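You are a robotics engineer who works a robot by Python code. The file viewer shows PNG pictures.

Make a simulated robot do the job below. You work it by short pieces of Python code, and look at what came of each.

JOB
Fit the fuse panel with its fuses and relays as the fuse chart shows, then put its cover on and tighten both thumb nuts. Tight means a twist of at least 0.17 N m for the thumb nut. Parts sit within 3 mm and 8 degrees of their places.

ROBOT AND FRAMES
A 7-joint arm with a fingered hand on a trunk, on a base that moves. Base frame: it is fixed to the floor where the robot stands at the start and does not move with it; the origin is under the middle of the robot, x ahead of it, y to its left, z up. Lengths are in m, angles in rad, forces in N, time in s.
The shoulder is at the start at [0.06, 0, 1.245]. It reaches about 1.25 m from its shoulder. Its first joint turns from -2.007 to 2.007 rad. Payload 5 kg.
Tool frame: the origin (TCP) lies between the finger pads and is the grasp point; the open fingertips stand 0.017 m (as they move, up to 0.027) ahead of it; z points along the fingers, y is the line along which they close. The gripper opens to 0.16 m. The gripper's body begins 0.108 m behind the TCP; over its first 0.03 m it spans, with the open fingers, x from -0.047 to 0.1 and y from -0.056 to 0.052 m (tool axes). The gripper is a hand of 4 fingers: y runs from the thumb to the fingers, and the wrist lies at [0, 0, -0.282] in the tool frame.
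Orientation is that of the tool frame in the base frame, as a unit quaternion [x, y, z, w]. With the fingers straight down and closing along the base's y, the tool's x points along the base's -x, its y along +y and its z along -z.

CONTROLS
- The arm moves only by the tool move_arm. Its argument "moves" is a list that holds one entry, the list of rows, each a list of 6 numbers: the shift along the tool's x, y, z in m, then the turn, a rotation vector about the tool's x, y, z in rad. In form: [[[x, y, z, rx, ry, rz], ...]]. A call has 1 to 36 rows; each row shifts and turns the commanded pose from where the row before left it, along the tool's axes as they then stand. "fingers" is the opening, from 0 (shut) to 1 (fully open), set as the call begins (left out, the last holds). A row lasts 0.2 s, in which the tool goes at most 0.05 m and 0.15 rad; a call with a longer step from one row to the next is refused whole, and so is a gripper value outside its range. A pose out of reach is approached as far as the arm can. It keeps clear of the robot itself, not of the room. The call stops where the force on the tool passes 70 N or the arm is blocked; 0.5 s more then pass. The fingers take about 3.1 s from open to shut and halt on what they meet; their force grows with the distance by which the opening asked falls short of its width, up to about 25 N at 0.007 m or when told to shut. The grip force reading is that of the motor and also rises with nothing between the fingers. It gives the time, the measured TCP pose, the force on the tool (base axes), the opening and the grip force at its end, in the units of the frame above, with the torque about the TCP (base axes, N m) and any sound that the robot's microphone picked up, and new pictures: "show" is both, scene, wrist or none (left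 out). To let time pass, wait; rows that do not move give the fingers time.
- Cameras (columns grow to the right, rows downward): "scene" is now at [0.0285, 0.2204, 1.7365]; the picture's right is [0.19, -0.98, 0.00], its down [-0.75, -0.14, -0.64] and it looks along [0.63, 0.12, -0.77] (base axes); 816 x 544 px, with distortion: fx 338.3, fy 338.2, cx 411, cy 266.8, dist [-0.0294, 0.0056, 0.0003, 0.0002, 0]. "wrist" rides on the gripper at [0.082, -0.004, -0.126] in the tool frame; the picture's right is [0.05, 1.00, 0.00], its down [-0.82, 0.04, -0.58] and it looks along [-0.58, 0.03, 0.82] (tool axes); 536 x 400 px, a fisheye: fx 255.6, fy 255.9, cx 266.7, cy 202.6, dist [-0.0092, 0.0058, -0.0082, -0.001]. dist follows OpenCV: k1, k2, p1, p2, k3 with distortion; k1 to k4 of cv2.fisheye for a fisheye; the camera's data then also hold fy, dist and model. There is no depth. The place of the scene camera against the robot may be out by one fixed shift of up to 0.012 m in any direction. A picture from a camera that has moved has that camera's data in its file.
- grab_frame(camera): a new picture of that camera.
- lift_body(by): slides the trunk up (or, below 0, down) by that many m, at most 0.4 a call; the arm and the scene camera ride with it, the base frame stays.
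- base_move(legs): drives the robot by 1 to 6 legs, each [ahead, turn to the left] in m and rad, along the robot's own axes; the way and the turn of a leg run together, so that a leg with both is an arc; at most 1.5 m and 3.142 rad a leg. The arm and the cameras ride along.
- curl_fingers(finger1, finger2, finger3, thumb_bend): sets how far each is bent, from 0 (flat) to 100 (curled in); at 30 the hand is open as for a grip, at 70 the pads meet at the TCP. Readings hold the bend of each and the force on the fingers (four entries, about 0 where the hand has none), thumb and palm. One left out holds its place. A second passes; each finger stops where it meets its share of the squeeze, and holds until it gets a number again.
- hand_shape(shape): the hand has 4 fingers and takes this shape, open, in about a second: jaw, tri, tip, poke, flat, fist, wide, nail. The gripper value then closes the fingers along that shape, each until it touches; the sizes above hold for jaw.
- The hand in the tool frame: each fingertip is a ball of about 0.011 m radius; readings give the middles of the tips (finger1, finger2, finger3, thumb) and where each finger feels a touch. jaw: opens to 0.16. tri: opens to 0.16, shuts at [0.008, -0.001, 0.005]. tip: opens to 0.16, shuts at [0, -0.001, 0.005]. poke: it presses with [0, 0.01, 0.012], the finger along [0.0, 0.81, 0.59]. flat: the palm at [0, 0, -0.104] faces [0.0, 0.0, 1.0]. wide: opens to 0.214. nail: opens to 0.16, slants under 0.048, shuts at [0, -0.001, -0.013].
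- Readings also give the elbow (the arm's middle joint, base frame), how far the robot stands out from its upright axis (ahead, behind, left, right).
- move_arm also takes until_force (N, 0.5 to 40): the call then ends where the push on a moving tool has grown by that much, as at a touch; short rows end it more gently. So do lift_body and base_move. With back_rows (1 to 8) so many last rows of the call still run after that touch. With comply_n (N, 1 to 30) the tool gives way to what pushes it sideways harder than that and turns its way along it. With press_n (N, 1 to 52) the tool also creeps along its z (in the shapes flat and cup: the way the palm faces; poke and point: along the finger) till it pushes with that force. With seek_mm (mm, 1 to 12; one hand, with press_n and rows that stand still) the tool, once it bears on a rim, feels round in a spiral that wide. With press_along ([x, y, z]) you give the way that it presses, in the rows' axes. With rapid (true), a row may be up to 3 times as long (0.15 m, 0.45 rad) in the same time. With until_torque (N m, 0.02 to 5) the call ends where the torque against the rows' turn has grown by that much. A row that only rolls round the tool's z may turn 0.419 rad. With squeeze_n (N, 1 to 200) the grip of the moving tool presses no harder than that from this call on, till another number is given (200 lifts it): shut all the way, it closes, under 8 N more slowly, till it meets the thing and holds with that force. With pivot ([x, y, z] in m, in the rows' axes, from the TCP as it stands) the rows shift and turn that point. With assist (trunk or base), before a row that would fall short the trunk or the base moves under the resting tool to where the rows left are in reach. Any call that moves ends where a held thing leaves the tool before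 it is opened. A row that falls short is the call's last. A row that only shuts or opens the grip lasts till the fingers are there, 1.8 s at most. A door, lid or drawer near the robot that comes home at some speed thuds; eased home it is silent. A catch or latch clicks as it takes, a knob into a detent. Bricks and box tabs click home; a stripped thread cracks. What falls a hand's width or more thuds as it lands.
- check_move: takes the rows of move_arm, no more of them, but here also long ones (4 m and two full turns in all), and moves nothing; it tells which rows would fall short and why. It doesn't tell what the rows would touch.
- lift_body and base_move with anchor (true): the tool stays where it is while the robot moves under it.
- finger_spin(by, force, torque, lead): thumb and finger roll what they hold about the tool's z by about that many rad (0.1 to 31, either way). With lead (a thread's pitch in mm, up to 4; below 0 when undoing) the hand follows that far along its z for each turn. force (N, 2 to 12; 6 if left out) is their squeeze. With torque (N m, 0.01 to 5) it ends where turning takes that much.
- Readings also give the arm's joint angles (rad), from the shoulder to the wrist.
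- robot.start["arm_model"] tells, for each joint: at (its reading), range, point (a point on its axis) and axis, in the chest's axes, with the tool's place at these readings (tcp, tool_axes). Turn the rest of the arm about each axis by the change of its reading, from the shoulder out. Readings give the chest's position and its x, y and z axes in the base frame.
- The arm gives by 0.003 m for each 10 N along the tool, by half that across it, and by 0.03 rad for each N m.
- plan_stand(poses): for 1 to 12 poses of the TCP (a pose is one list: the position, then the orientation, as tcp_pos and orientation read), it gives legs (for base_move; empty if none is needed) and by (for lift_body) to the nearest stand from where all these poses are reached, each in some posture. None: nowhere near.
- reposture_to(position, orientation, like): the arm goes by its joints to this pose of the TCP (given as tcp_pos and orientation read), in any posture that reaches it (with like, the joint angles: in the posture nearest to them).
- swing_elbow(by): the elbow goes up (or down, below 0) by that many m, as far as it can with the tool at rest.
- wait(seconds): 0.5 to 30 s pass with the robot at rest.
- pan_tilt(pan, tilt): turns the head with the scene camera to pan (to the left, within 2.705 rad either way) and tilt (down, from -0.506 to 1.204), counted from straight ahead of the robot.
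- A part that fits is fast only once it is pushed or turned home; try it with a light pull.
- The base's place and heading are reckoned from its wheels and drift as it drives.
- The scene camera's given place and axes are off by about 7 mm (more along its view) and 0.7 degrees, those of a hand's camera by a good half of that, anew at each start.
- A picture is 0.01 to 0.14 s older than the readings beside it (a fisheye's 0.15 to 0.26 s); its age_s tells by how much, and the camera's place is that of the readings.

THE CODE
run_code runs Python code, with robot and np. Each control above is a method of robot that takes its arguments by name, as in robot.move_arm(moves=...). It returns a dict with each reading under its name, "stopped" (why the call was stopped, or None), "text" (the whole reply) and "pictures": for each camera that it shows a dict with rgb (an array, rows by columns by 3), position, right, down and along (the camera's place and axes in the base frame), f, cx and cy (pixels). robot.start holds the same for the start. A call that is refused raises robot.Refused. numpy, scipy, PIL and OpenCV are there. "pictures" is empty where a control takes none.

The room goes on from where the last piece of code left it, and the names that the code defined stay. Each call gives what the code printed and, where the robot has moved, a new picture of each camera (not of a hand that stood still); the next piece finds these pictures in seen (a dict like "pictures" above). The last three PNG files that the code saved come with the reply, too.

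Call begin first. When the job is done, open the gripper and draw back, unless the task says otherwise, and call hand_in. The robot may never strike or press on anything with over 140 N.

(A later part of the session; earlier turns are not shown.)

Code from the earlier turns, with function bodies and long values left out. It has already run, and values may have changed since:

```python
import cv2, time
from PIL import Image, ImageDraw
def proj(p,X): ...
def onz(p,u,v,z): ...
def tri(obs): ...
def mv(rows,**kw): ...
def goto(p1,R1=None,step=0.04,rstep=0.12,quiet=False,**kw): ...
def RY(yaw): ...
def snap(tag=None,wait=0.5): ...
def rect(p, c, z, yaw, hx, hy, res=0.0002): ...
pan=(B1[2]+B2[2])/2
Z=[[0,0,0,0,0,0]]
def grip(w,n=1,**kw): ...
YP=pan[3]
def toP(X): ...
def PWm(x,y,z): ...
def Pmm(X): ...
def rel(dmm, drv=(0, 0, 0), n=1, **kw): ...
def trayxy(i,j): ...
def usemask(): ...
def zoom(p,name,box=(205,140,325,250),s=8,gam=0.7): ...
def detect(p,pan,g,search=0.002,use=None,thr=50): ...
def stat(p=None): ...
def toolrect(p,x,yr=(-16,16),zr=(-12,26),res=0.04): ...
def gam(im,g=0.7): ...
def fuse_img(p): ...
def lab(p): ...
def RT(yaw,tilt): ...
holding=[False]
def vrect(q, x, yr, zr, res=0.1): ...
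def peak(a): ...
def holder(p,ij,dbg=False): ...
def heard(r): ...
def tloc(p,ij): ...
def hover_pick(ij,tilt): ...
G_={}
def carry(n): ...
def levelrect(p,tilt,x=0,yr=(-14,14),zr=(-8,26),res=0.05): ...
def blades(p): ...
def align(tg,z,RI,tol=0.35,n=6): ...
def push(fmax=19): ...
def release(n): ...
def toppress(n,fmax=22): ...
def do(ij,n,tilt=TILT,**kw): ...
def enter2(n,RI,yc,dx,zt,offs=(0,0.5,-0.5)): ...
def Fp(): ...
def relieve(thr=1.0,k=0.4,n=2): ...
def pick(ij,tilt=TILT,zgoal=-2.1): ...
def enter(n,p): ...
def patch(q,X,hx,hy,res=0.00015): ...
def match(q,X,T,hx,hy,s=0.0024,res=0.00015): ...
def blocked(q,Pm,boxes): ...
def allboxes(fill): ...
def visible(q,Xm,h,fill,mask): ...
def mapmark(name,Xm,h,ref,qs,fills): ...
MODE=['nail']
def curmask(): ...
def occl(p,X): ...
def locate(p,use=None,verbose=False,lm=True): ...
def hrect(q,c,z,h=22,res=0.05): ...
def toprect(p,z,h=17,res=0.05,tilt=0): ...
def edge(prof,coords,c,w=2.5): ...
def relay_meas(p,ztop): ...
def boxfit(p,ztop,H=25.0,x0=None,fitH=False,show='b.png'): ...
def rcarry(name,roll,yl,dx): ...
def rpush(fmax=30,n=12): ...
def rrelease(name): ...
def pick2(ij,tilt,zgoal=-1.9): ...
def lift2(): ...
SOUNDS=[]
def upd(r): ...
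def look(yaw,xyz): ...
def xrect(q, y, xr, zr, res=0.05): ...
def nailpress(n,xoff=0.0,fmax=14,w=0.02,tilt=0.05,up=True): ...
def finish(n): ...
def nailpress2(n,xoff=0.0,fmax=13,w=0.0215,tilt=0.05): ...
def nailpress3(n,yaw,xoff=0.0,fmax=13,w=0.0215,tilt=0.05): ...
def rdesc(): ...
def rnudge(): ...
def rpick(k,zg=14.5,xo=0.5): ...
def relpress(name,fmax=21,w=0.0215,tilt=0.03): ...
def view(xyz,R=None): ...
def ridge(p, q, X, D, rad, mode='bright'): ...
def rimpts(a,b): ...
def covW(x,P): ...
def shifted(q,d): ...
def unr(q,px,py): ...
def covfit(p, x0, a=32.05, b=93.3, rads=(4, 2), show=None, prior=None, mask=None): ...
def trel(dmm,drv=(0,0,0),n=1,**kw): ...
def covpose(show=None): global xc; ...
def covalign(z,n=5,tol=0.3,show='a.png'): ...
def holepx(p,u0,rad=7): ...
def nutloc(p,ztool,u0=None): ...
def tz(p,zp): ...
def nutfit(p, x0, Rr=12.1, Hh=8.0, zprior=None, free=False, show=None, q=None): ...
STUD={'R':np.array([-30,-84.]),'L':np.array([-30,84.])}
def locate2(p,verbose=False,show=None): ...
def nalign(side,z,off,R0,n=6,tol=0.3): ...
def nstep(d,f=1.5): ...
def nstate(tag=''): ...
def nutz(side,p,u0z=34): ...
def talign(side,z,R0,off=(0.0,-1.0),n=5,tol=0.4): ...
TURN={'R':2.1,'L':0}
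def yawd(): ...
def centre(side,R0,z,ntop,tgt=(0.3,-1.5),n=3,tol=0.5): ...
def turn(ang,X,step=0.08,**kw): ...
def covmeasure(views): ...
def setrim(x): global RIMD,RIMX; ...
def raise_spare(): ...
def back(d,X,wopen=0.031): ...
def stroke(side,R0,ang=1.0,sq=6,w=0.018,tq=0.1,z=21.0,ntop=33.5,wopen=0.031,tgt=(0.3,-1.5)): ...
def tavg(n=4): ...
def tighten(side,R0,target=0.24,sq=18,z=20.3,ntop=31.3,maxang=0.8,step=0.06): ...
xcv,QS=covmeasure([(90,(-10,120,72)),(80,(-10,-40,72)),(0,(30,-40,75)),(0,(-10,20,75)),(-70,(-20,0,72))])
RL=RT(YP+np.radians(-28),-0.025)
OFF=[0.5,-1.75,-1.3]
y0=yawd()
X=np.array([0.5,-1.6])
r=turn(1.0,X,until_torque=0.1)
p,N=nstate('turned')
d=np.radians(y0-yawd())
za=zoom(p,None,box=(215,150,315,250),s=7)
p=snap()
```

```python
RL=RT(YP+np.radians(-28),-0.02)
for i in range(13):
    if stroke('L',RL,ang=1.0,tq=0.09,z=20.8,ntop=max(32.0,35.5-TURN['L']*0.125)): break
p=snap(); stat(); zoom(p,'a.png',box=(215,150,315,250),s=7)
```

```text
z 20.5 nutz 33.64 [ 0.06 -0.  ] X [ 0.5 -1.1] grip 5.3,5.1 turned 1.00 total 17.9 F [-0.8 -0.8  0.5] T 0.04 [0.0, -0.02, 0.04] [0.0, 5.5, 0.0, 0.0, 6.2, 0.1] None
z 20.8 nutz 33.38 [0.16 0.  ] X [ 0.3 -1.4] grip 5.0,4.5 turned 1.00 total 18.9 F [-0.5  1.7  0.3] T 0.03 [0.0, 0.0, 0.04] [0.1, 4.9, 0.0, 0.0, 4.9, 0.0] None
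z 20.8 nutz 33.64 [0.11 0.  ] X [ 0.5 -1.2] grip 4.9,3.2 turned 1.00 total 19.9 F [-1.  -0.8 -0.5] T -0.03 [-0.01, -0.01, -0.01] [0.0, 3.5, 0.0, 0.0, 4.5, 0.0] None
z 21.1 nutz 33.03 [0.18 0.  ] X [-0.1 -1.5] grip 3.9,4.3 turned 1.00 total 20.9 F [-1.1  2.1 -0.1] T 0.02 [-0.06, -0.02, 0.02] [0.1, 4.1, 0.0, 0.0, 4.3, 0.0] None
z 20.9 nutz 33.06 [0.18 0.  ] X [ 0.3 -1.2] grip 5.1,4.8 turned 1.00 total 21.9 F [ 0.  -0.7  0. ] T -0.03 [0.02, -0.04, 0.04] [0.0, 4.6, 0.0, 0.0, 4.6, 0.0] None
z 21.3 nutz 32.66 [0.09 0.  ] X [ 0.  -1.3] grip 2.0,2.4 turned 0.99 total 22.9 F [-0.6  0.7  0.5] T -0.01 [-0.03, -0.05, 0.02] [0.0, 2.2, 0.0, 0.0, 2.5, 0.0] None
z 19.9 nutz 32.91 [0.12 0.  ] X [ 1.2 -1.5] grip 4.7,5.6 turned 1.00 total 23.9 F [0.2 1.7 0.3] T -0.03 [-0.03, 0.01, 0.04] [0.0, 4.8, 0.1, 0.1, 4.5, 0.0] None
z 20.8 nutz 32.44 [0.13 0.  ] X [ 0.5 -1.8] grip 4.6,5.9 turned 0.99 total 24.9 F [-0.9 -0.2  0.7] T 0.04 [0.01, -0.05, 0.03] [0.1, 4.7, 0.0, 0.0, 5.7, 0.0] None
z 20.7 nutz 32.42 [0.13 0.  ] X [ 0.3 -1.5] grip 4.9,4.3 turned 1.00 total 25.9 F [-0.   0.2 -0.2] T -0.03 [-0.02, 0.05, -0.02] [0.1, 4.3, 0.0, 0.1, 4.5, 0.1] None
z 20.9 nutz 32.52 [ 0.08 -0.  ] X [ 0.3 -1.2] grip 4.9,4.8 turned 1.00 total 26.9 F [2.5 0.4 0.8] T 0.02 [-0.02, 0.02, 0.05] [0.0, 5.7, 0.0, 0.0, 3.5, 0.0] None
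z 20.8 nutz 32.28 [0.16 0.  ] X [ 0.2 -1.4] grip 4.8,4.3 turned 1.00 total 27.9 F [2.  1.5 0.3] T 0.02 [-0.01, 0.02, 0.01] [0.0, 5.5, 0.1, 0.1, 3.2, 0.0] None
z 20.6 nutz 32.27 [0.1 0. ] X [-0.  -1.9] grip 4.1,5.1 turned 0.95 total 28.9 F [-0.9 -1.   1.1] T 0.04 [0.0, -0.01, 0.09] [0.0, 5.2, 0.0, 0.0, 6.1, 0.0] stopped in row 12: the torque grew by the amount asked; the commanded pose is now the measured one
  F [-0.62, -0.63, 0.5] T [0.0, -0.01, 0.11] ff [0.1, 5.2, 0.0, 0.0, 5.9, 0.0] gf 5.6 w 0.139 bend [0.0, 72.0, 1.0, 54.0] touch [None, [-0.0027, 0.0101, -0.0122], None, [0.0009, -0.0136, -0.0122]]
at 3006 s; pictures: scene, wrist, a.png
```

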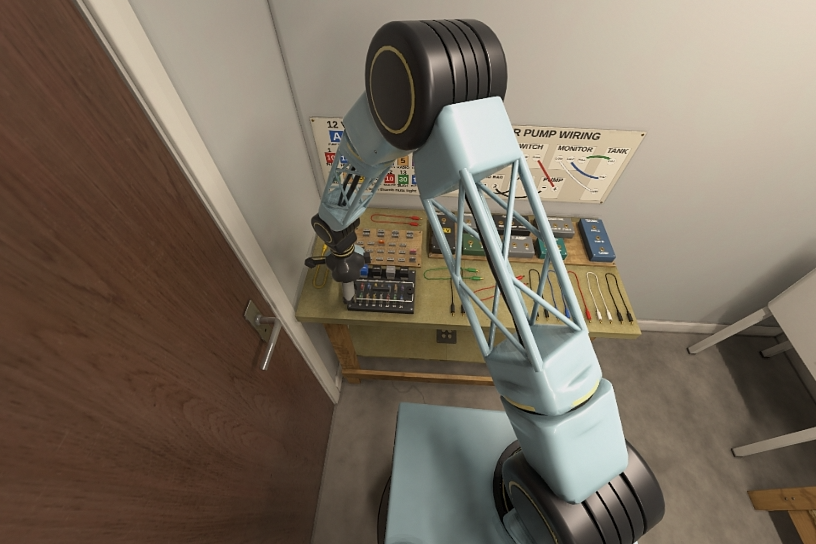

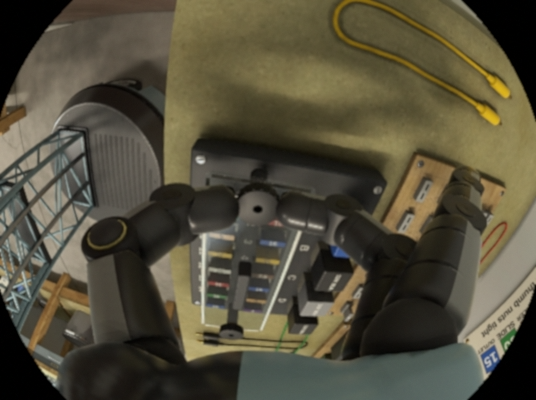

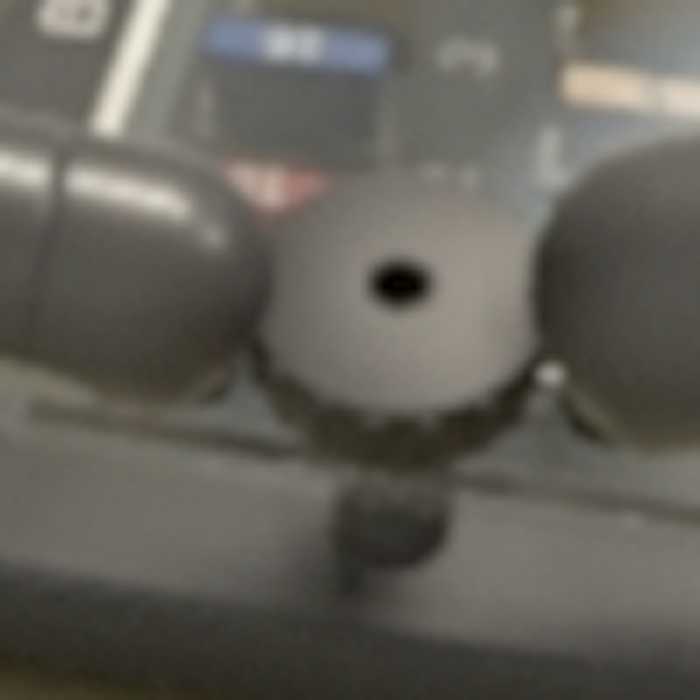

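```python
back(G_['d'],G_['X'])
T=tighten('L',RL,target=0.24,z=20.5,ntop=32.1,maxang=0.9,step=0.08)
Image.fromarray(np.hstack([zoom(p,None,box=(215,150,315,250),s=7) for p in G_['pics']])).save('a.png'); print(T,SOUNDS[-1:])
```

```text
z 20.1 zero -0.007 (np.float64(32.18), array([0.22, 0.  ]))
  F [-0.44, -1.25, -0.06] T [0.01, -0.02, -0.07] ff [0.1, 14.6, 0.1, 0.0, 16.0, 0.0] gf 15.0 w 0.1369 bend [1.0, 72.0, 0.0, 55.0] touch [None, [0.0008, 0.0106, -0.0115], None, [-0.0017, -0.0133, -0.0137]] 
  d 0.077 T 0.080 [-0.5 -1.7  0.2] 14.0 15.5 [-0.0005, 0.0097, -0.0124] [0.0, -0.0129, -0.0133]
  d 0.156 T 0.146 [-0.  -1.  -0.2] 15.4 16.2 [-0.0001, 0.0108, -0.0123] [-0.0006, -0.0125, -0.0133]
  d 0.232 T 0.138 [ 0.3 -1.8 -0.2] 15.1 16.2 [-0.0002, 0.011, -0.0116] [0.0004, -0.0133, -0.0131]
  d 0.314 T 0.163 [-0.9 -1.  -0.1] 15.1 16.2 [-0.0002, 0.0104, -0.012] [-0.0004, -0.0128, -0.0129]
  d 0.363 T 0.145 [-0.3 -1.5 -0.1] 15.2 16.5 [-0.0004, 0.0106, -0.012] [0.0008, -0.0127, -0.0132]
  d 0.441 T 0.169 [-0.9 -1.3  0.4] 15.9 17.0 [0.0002, 0.0111, -0.0122] [0.0008, -0.0133, -0.0139]
  d 0.490 T 0.197 [-0.6 -0.3 -0.1] 15.9 16.5 [-0.0004, 0.0111, -0.0117] [0.0009, -0.0129, -0.0123]
  d 0.537 T 0.181 [ 0.1 -0.1  0.2] 16.4 17.0 [-0.0005, 0.0116, -0.012] [0.0005, -0.0125, -0.0133]
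  d 0.586 T 0.185 [-0.1  2.4 -0.3] 17.1 16.0 [-0.0008, 0.0114, -0.012] [0.0008, -0.0135, -0.013]
  d 0.634 T 0.196 [1.6 3.3 0.3] 18.1 15.1 [-0.0014, 0.011, -0.0121] [0.0014, -0.0131, -0.0128]
  d 0.679 T 0.210 [2.2 3.2 0.4] 18.3 14.9 [-0.001, 0.0106, -0.0121] [0.001, -0.0135, -0.0136]
  d 0.735 T 0.190 [0.5 2.8 0.1] 17.2 15.7 [-0.0012, 0.0107, -0.0126] [0.0014, -0.0134, -0.0128]
  d 0.781 T 0.220 [-0.   3.2 -0.3] 17.5 15.8 [-0.0017, 0.0107, -0.0115] [0.0012, -0.013, -0.0136]
  d 0.825 T 0.202 [-0.1  2.6  0.3] 17.7 17.0 [-0.0014, 0.0111, -0.0123] [0.0012, -0.0136, -0.0129]
  d 0.873 T 0.219 [-0.2  2.1  0.1] 17.4 16.5 [-0.0008, 0.0104, -0.0116] [0.001, -0.0124, -0.0117]
  d 0.921 T 0.217 [2.8 1.6 0.6] 18.8 16.1 [-0.001, 0.011, -0.0131] [0.0017, -0.0132, -0.0133]
0.21666435134193981 [(1615.8, 'heard: snap')]
at 3057 s; pictures: scene, wrist, a.png
```

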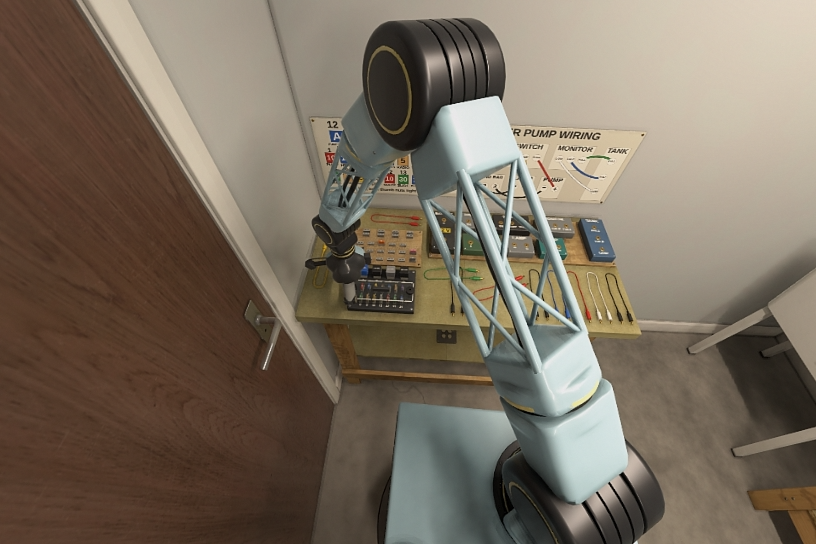

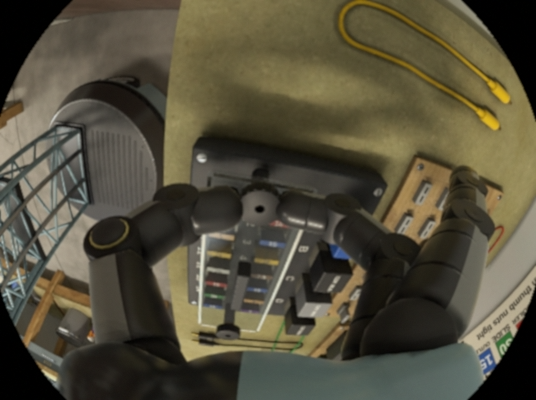

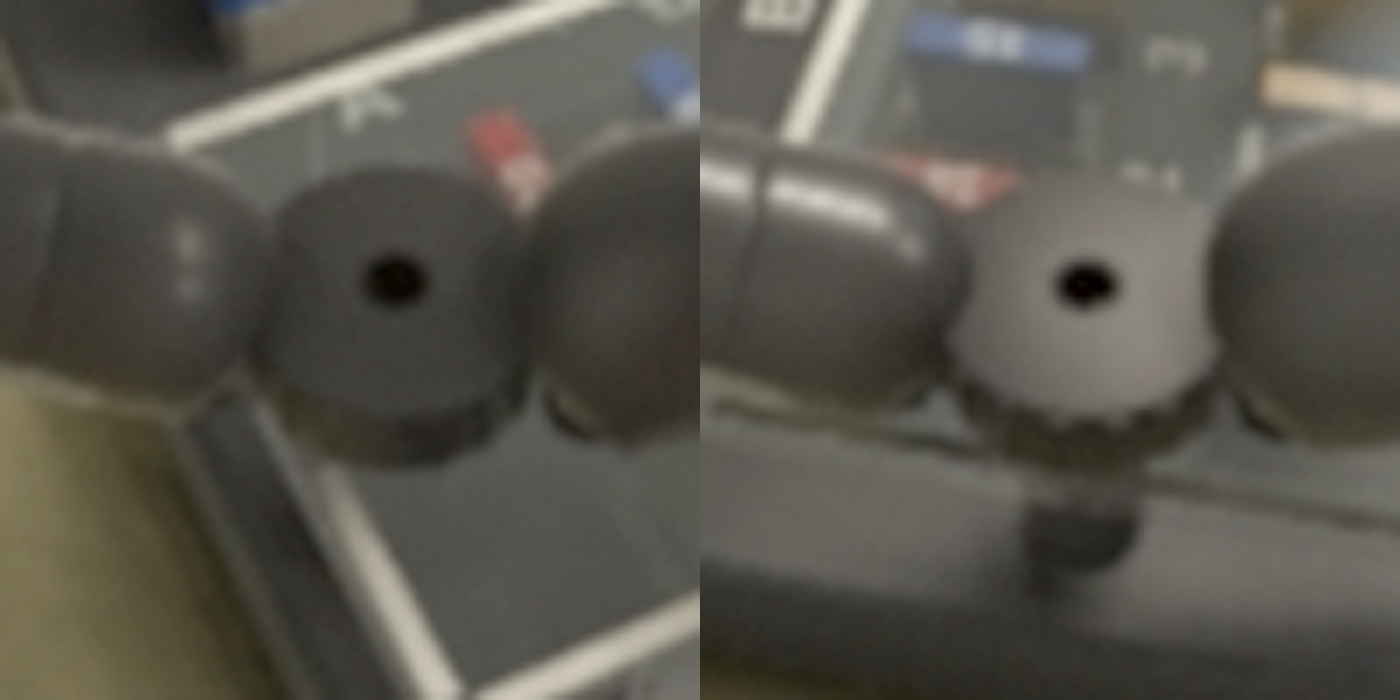

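```python
turn(0.14,G_['X'],step=0.03); relieve(1.2,0.3,2); print('T',round(tavg(10)+0.007,3),Fp().round(1),round(yawd(),1)); stat()
turn(-0.08,G_['X'],step=0.04); grip(0.031,n=4,squeeze_n=200); stat(); print('T free',round(tavg(5),3))
rel((0,0,10),n=3); rel((0,0,42),n=3); print(SOUNDS[-1:])
xcv,QS=covmeasure([(-70,(-20,0,75)),(0,(-10,20,78)),(0,(30,-40,78)),(80,(-10,-40,75)),(90,(-10,120,75))]); setrim(xcv)
for sy,ids in ((-84,(1,2,3)),(84,(1,2,4))):
    ob=[]
    for i in ids:
        q=QS[i]; u,_=holepx(q,proj(q,PWm(-30,sy,32.2)[None])[0],rad=4); ob.append((q,u[0],u[1]))
    X,e=tri(ob); print('nut top',Pmm(X).round(2),e)
Image.fromarray(gam(rect(QS[1],PWm(-10,0,0),pan[2]+0.0128,YP,0.08,0.12,0.0002),0.7)).save('a.png')
```

```text
Traceback (most recent call last):
  File "code159", line 2, in <module>
    turn(0.14,G_['X'],step=0.03); relieve(1.2,0.3,2); print('T',round(tavg(10)+0.007,3),Fp().round(1),round(yawd(),1)); stat()
                                  ~~~~~~~^^^^^^^^^^^
  File "code64", line 6, in relieve
    F=Fp()
  File "code64", line 3, in Fp
    F=np.array(last['r']['mean force']); return np.r_[Rz2(YP).T@F[:2],F[2]]
               ~~~~~~~~~^^^^^^^^^^^^^^
KeyError: 'mean force'
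at 3058 s; pictures: scene, wrist
```

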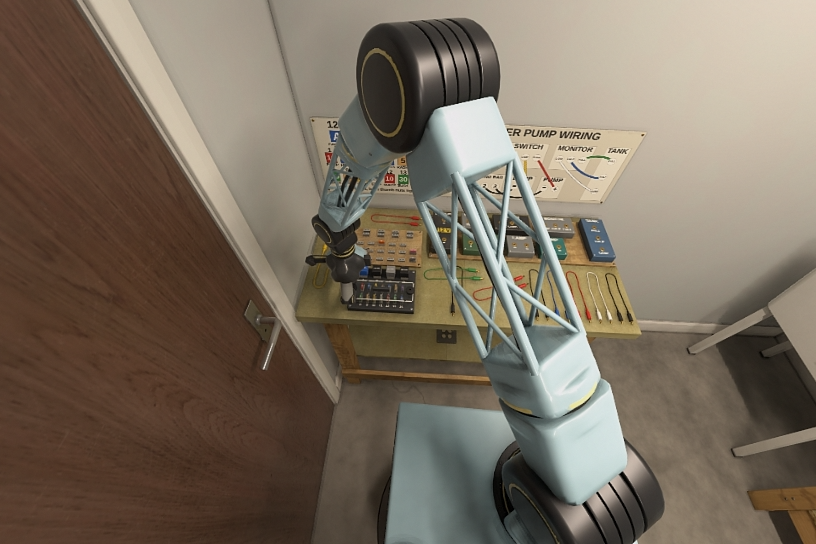

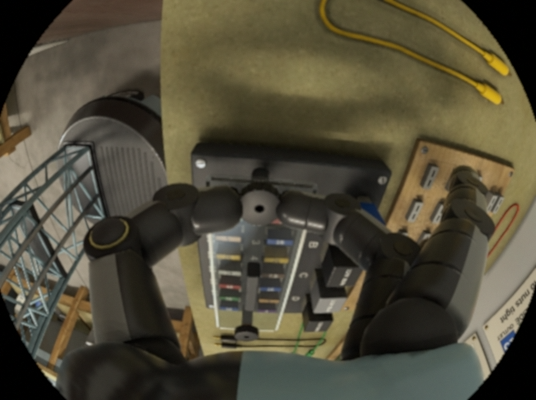

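```python
print('T',round(tavg(10)+0.007,3),Fp().round(1),round(yawd(),1)); stat()
turn(-0.08,G_['X'],step=0.04); grip(0.031,n=4,squeeze_n=200); print('T free',round(tavg(5),3)); stat()
rel((0,0,10),n=3); rel((0,0,42),n=3); print(SOUNDS[-1:])
xcv,QS=covmeasure([(-70,(-20,0,75)),(0,(-10,20,78)),(0,(30,-40,78)),(80,(-10,-40,75)),(90,(-10,120,75))]); setrim(xcv)
for sy,ids in ((-84,(1,2,3)),(84,(1,2,4))):
    ob=[]
    for i in ids:
        q=QS[i]; u,_=holepx(q,proj(q,PWm(-30,sy,32.2)[None])[0],rad=4); ob.append((q,u[0],u[1]))
    X,e=tri(ob); print('nut top',Pmm(X).round(2),e)
Image.fromarray(gam(rect(QS[1],PWm(-10,0,0),pan[2]+0.0128,YP,0.08,0.12,0.0002),0.7)).save('a.png')
```

```text
T 0.25 [-0.8  3.5  0.7] -88.4
  F [-1.61, 3.24, 0.67] T [0.0, -0.02, 0.25] ff [0.1, 18.2, 0.0, 0.0, 18.0, 0.1] gf 18.6 w 0.1364 bend [1.0, 71.0, 0.0, 55.0] touch [None, [-0.001, 0.0113, -0.0122], None, [0.0013, -0.0127, -0.0135]] 
T free -0.006
  F [0.19, 0.05, -0.3] T [0.0, 0.06, -0.01] ff [0.0, 0.0, 0.0, 0.0, 0.0, 0.0] gf 0.0 w 0.0325 bend [1.0, 67.0, 2.0, 52.0] touch None 
[(1615.8, 'heard: snap')]
slots 0 marks 10 corr [ 0.1  0.2 -0.1 -0.8  1.3  2.6] px 0.203 tcp(panel) [-20.47  -1.1   75.46]
slots 0 marks 25 corr [-0.6 -0.5 -0.6 -0.   1.7  2. ] px 0.138 tcp(panel) [-9.35 20.59 78.5 ]
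slots 0 marks 16 corr [ 0.6  0.9  0.1 -0.5  2.3 -1.3] px 0.126 tcp(panel) [ 28.21 -40.72  76.65]
slots 0 marks 10 corr [-0.  -0.5 -0.2 -0.8  0.8  0.4] px 0.153 tcp(panel) [ -9.27 -38.68  74.86]
slots 0 marks 9 corr [ 0.3  0.1 -0.3 -0.   0.7  1.9] px 0.154 tcp(panel) [-10.17 119.3   75.03]
cover [-29.324   0.52   19.461  -0.001   0.001  -0.002] holes [-29.19  84.52  19.36] [-29.46 -83.48  19.56]
nut top [-29.98 -84.38  32.56] [0.0005, 0.0008, 0.0004]
nut top [-29.92  83.7   32.4 ] [0.0001, 0.0002, 0.0003]
at 3083 s; pictures: scene, wrist, a.png
```

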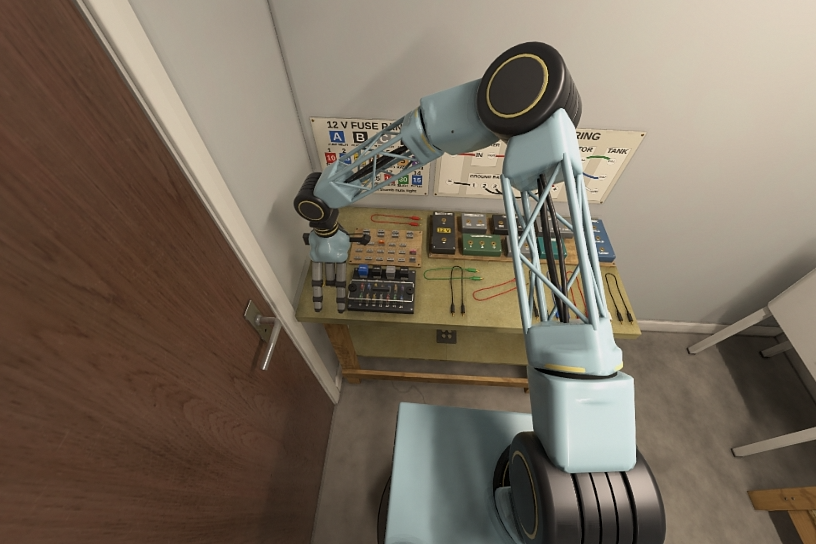

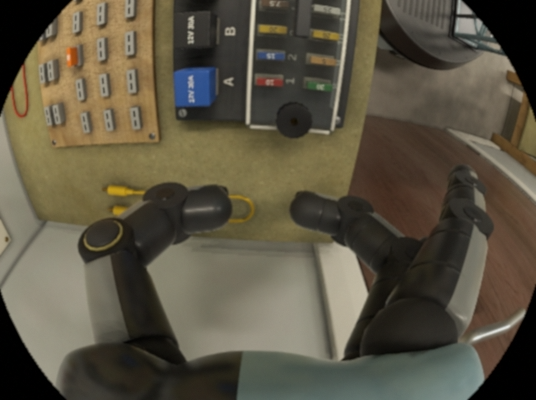

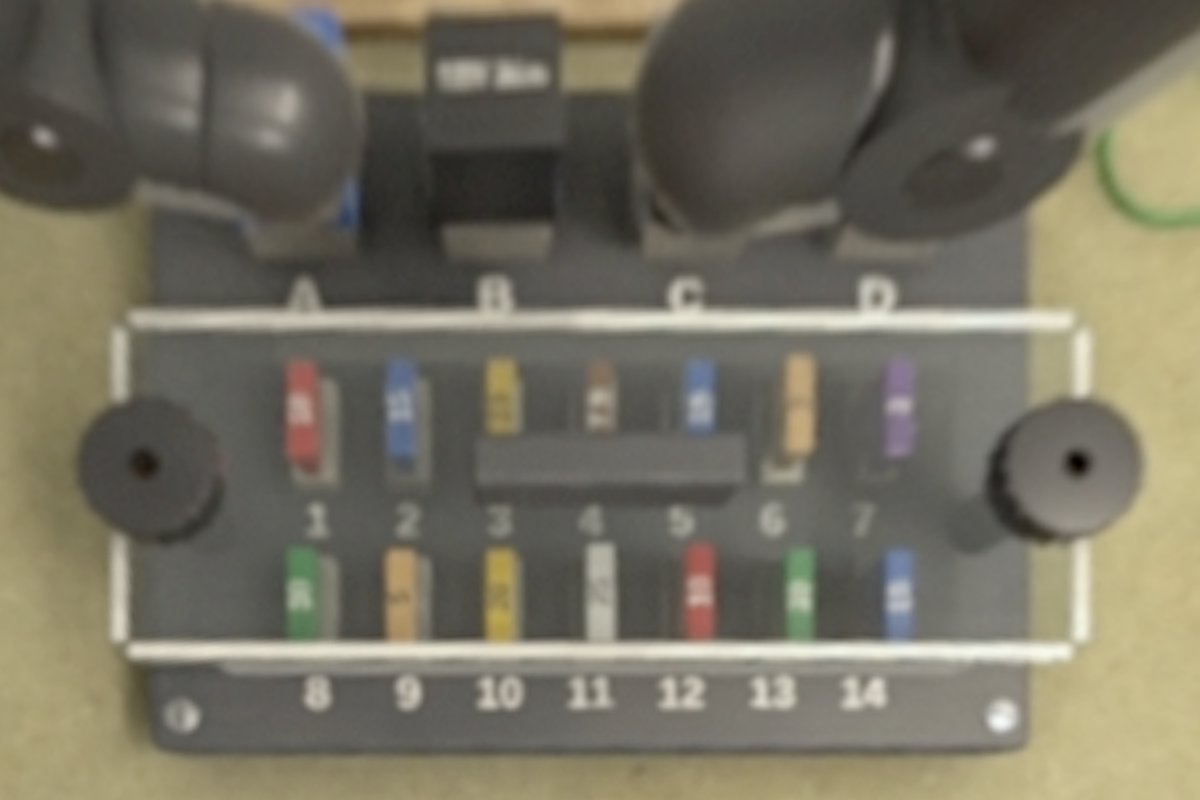

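```python
RS=RT(YP+np.radians(80),-0.012)
goto(PWm(-31.5,-84,70),RS,step=0.025,rstep=0.11,quiet=True); goto(PWm(-31.5,-84,42),RS,step=0.01,quiet=True)
talign('R',28,RS,off=(0.3,-1.5),n=2); talign('R',22,RS,off=(0.3,-1.5),n=1)
T=tighten('R',RS,target=0.235,z=20.4,ntop=32.0,maxang=0.7,step=0.08); print(T)
turn(-0.08,G_['X'],step=0.04); grip(0.031,n=4,squeeze_n=200); print('T free',round(tavg(4),3)); stat()
rel((0,0,10),n=3); rel((0,0,50),n=3); print(SOUNDS[-1:])
```

```text
nut bottom [-29.53 -85.02  41.57] rim 30 er [ 0.004 -0.003  0.003] [ 0.1 -0.1 -0.4]
  nut bottom [-30.57 -83.2   28.75] rim 26 er [ 0.005 -0.003  0.005] [ 0.1 -0.1 -0. ]
  nut bottom [-30.54 -83.78  27.32] rim 30 er [ 0.004 -0.002  0.006] [ 0.2 -0.   0.1]
  nut bottom [-30.51 -83.92  27.35] rim 26 er [ 0.004 -0.002  0.006] [-0.2 -0.   0.2]
  nut bottom [-30.33 -84.31  22.03] rim 26 er [ 0.003 -0.003  0.007] [ 0.5  0.1 -0.2]
z 20.9 zero 0.005 (np.float64(32.4), array([-1.34, -0.04]))
  F [1.8, -0.07, -0.01] T [-0.02, 0.01, 0.1] ff [0.0, 14.5, 0.0, 0.0, 16.2, 0.0] gf 15.2 w 0.1372 bend [0.0, 72.0, 0.0, 55.0] touch [None, [-0.0006, 0.0108, -0.0136], None, [0.0011, -0.0127, -0.0137]] 
  relieve [ 1.7 -0.5 -0. ] -> [ 0.4 -0.5  0.2]
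  d 0.075 T 0.162 [-0.1  0.2  0.7] 17.2 17.0 [-0.0015, 0.011, -0.0115] [0.0018, -0.0131, -0.0126]
  d 0.119 T 0.211 [ 0.9 -0.3  0.5] 17.1 18.6 [0.0006, 0.0107, -0.0114] [0.0018, -0.0144, -0.0125]
  d 0.163 T 0.208 [0.4 0.4 0.9] 17.1 18.9 [0.0001, 0.0114, -0.0119] [0.0022, -0.0138, -0.0124]
  d 0.215 T 0.189 [0.7 2.4 0.8] 16.2 18.5 [0.0014, 0.0119, -0.0122] [0.001, -0.0133, -0.0132]
  d 0.266 T 0.132 [1.3 4.4 2.9] 16.2 18.0 [0.0019, 0.0117, -0.0113] [0.0011, -0.0124, -0.0141]
  d 0.348 T 0.125 [2.8 4.  1.1] 14.9 16.9 [0.001, 0.0108, -0.0123] [0.0002, -0.0129, -0.0136]
  d 0.426 T 0.112 [3.6 3.7 0.1] 14.5 15.3 [0.0012, 0.0114, -0.0122] [0.0005, -0.0133, -0.0129]
  d 0.506 T 0.076 [2.3 0.4 1. ] 14.5 16.4 [0.0002, 0.0111, -0.012] [0.0002, -0.0135, -0.0135]
  d 0.586 T 0.175 [ 0.8 -0.5  1. ] 15.6 16.4 [0.0002, 0.0109, -0.0117] [0.0015, -0.0131, -0.0135]
  d 0.631 T 0.201 [ 0.8 -0.3  0.7] 16.3 17.3 [-0.0007, 0.0111, -0.0122] [0.0011, -0.0129, -0.013]
  d 0.677 T 0.225 [ 0.5 -1.3  0.9] 16.7 17.9 [-0.0006, 0.0107, -0.0119] [0.0014, -0.0123, -0.013]
   mean 0.217
  d 0.726 T 0.251 [ 1.  -1.   2.4] 17.2 18.9 [-0.0014, 0.0105, -0.0116] [0.0011, -0.0127, -0.0124]
   mean 0.233
0.2331103892044928
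T free 0.013
  F [0.03, 0.01, 0.3] T [0.01, -0.01, 0.01] ff [0.0, 0.0, 0.0, 0.1, 0.0, 0.1] gf 0.1 w 0.0319 bend [1.0, 67.0, 0.0, 52.0] touch None 
[(1615.8, 'heard: snap')]
at 3143 s; pictures: scene, wrist
```

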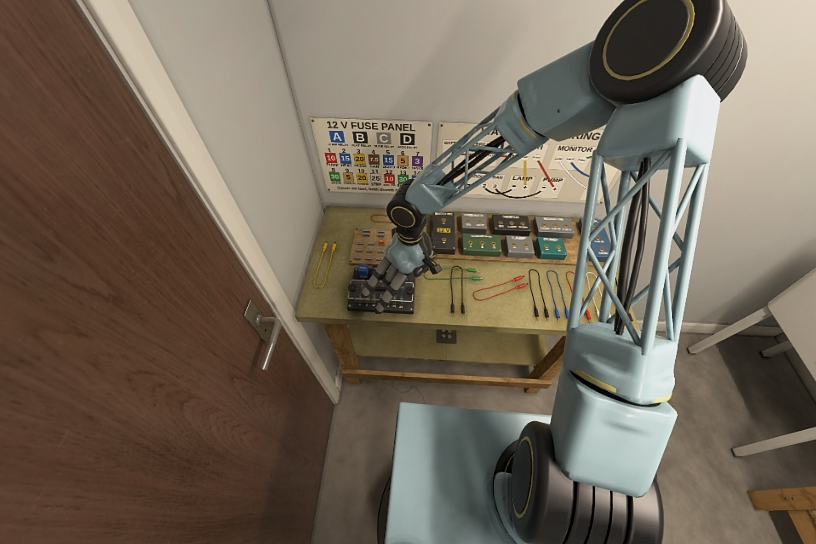

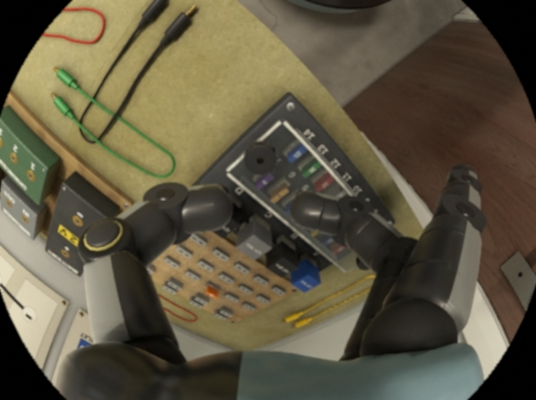

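```python
goto(PWm(20,-20,105),RY(YP),step=0.025,rstep=0.11,quiet=True)
upd(robot.hand_shape(shape='jaw')); MODE[0]='open'; mv(Z*3,fingers=1.0,squeeze_n=200)
q=look(YP,(45,0,105)); Image.fromarray(gam(rect(q,PWm(-10,0,0),pan[2]+0.0128,YP,0.085,0.125,0.0002),0.7)).save('a.png')
ob=[]
u,_=holepx(q,proj(q,PWm(-30,-84,32.4)[None])[0],rad=4); print('right nut',Pmm(onz(q,u[0],u[1],pan[2]+0.0324)).round(1))
q=look(YP,(150,0,110)); Image.fromarray(gam(rect(q,PWm(150,0,0),pan[2]+0.0,YP,0.12,0.15,0.0003),0.8)).save('b.png')
goto(PWm(40,-60,200),RY(YP),quiet=True); r=goto(PWm(-90,-250,260),RY(YP)); upd(robot.wait(seconds=1)); stat()
s=robot.grab_frame(camera='scene')['pictures']['scene']; Image.fromarray(cv2.resize(s['rgb'][100:350,285:655],None,fx=4,fy=4,interpolation=cv2.INTER_CUBIC)).save('c.png')
print(SOUNDS)
```

```text
slots 0 marks 20 corr [ 0.6  0.1 -0.4 -1.4  1.2  0.1] px 0.154 tcp(panel) [ 45.16   0.17 105.71]
right nut [-29.9 -84.8  32.4]
no marks; tcp(panel) [149.71   1.86 109.71]
t 3151.8 pos [0.6032, 0.2435, 1.1333] q [-0.12, 0.993, 0.003, 0.001] F [0.0, 0.9, -0.2] T [-0.01, 0.06, -0.01] w 0.1598 ff [0.0, 0.1, 0.1, 0.0, 0.0, 0.0] stop None
  F [0.03, -0.1, 0.16] T [0.0, 0.0, 0.0] ff [0.0, 0.1, 0.1, 0.0, 0.0, 0.0] gf 0.1 w 0.1598 bend [30.0, 30.0, 30.0, 30.0] touch None 
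[(1128.3, 'heard: snap'), (1191.2, 'heard: snap'), (1502.3, 'heard: snap'), (1558.6, 'heard: snap'), (1615.8, 'heard: snap')]
at 3153 s; pictures: scene, wrist, a.png, b.png, c.png
```

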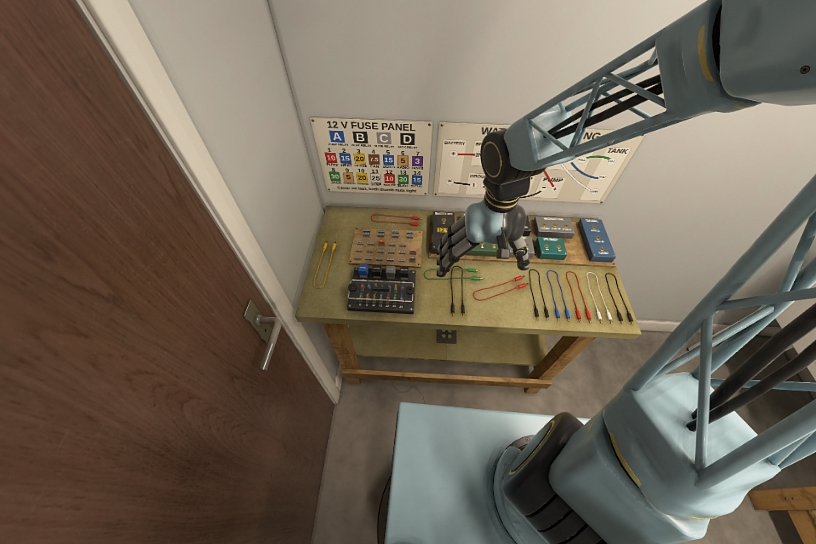

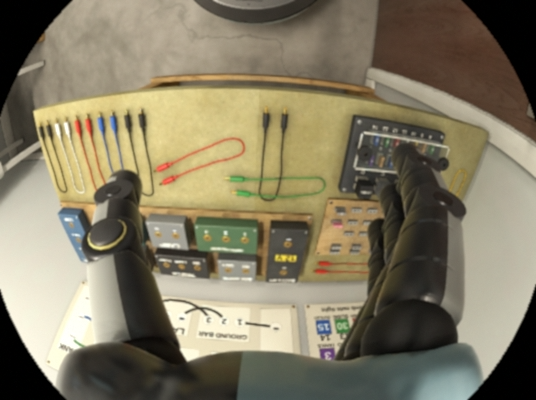

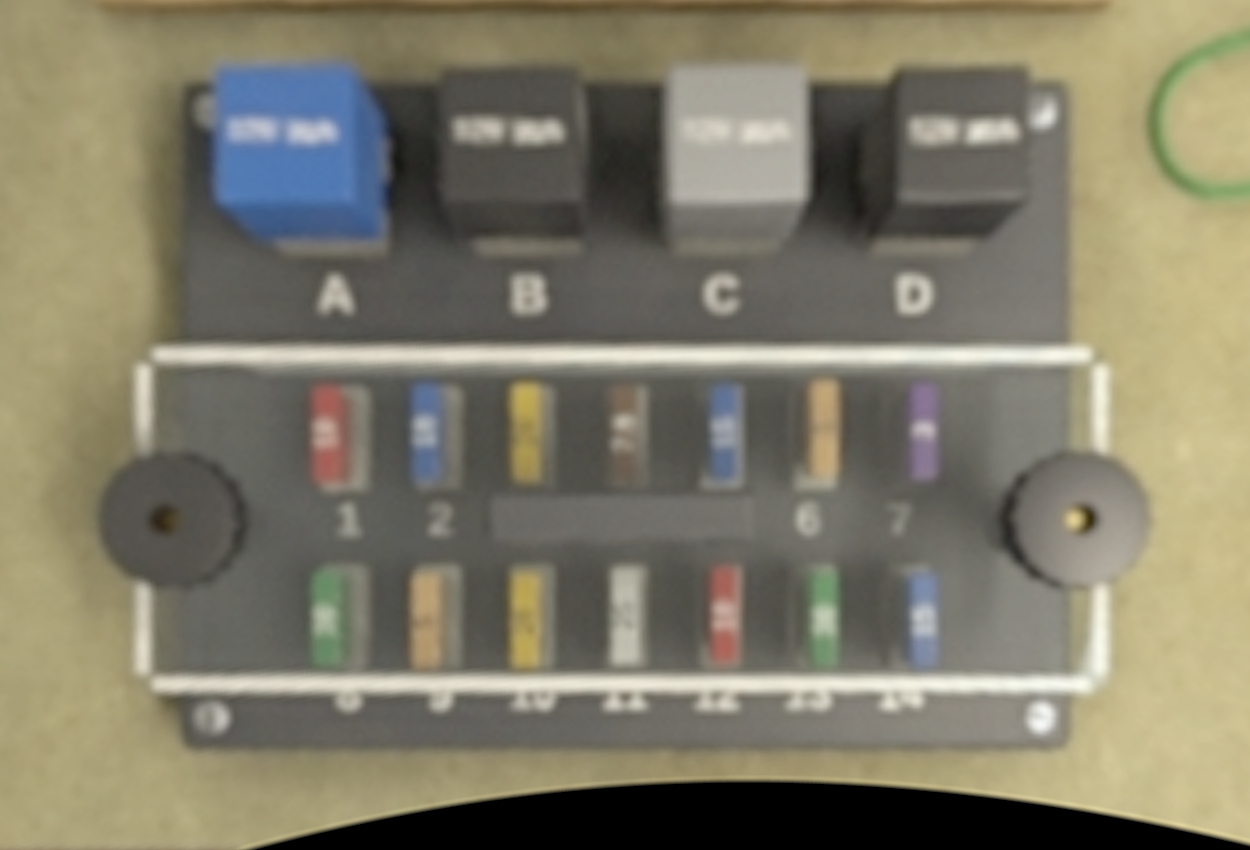

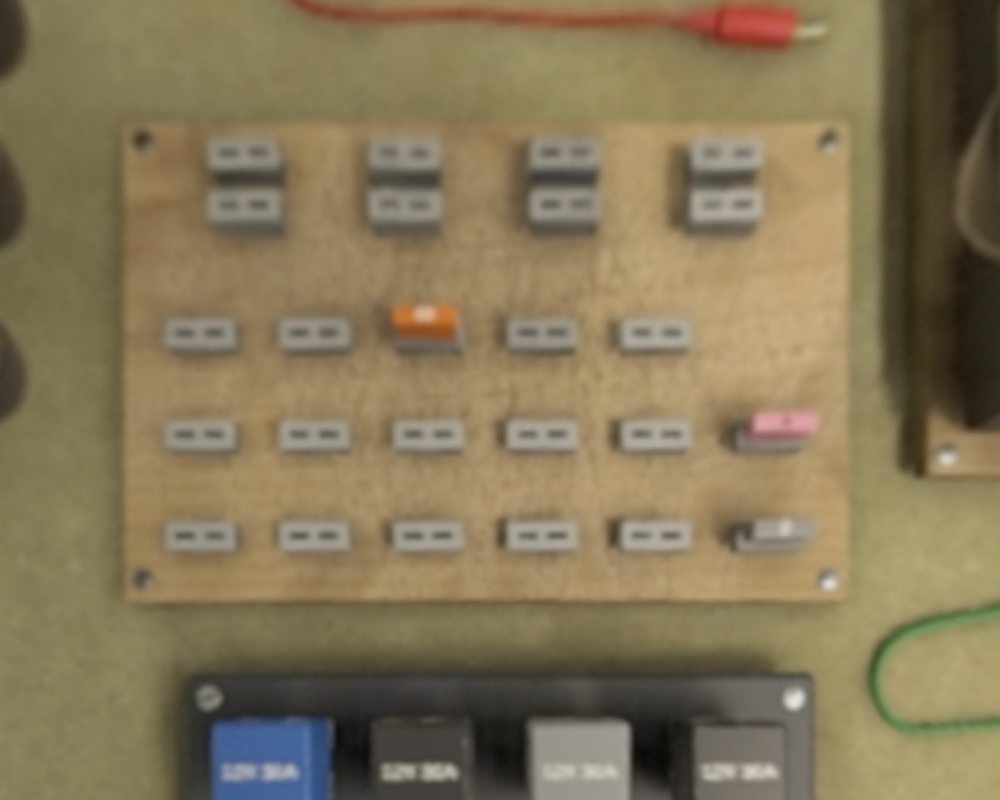

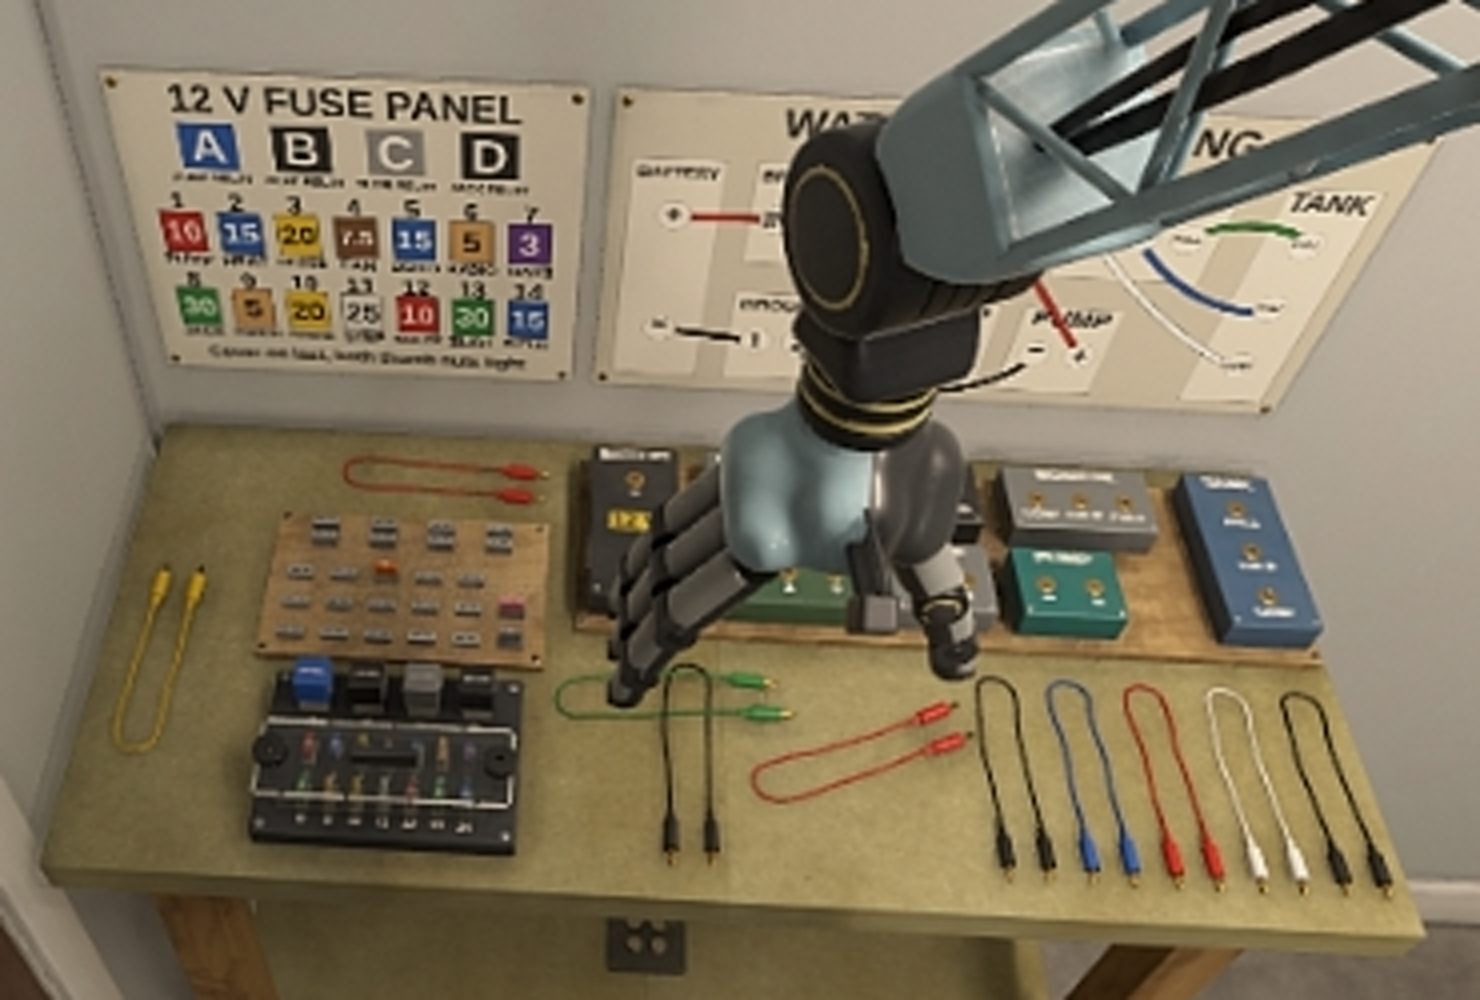

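Request:
hand_in()

```text
Handed in.
```

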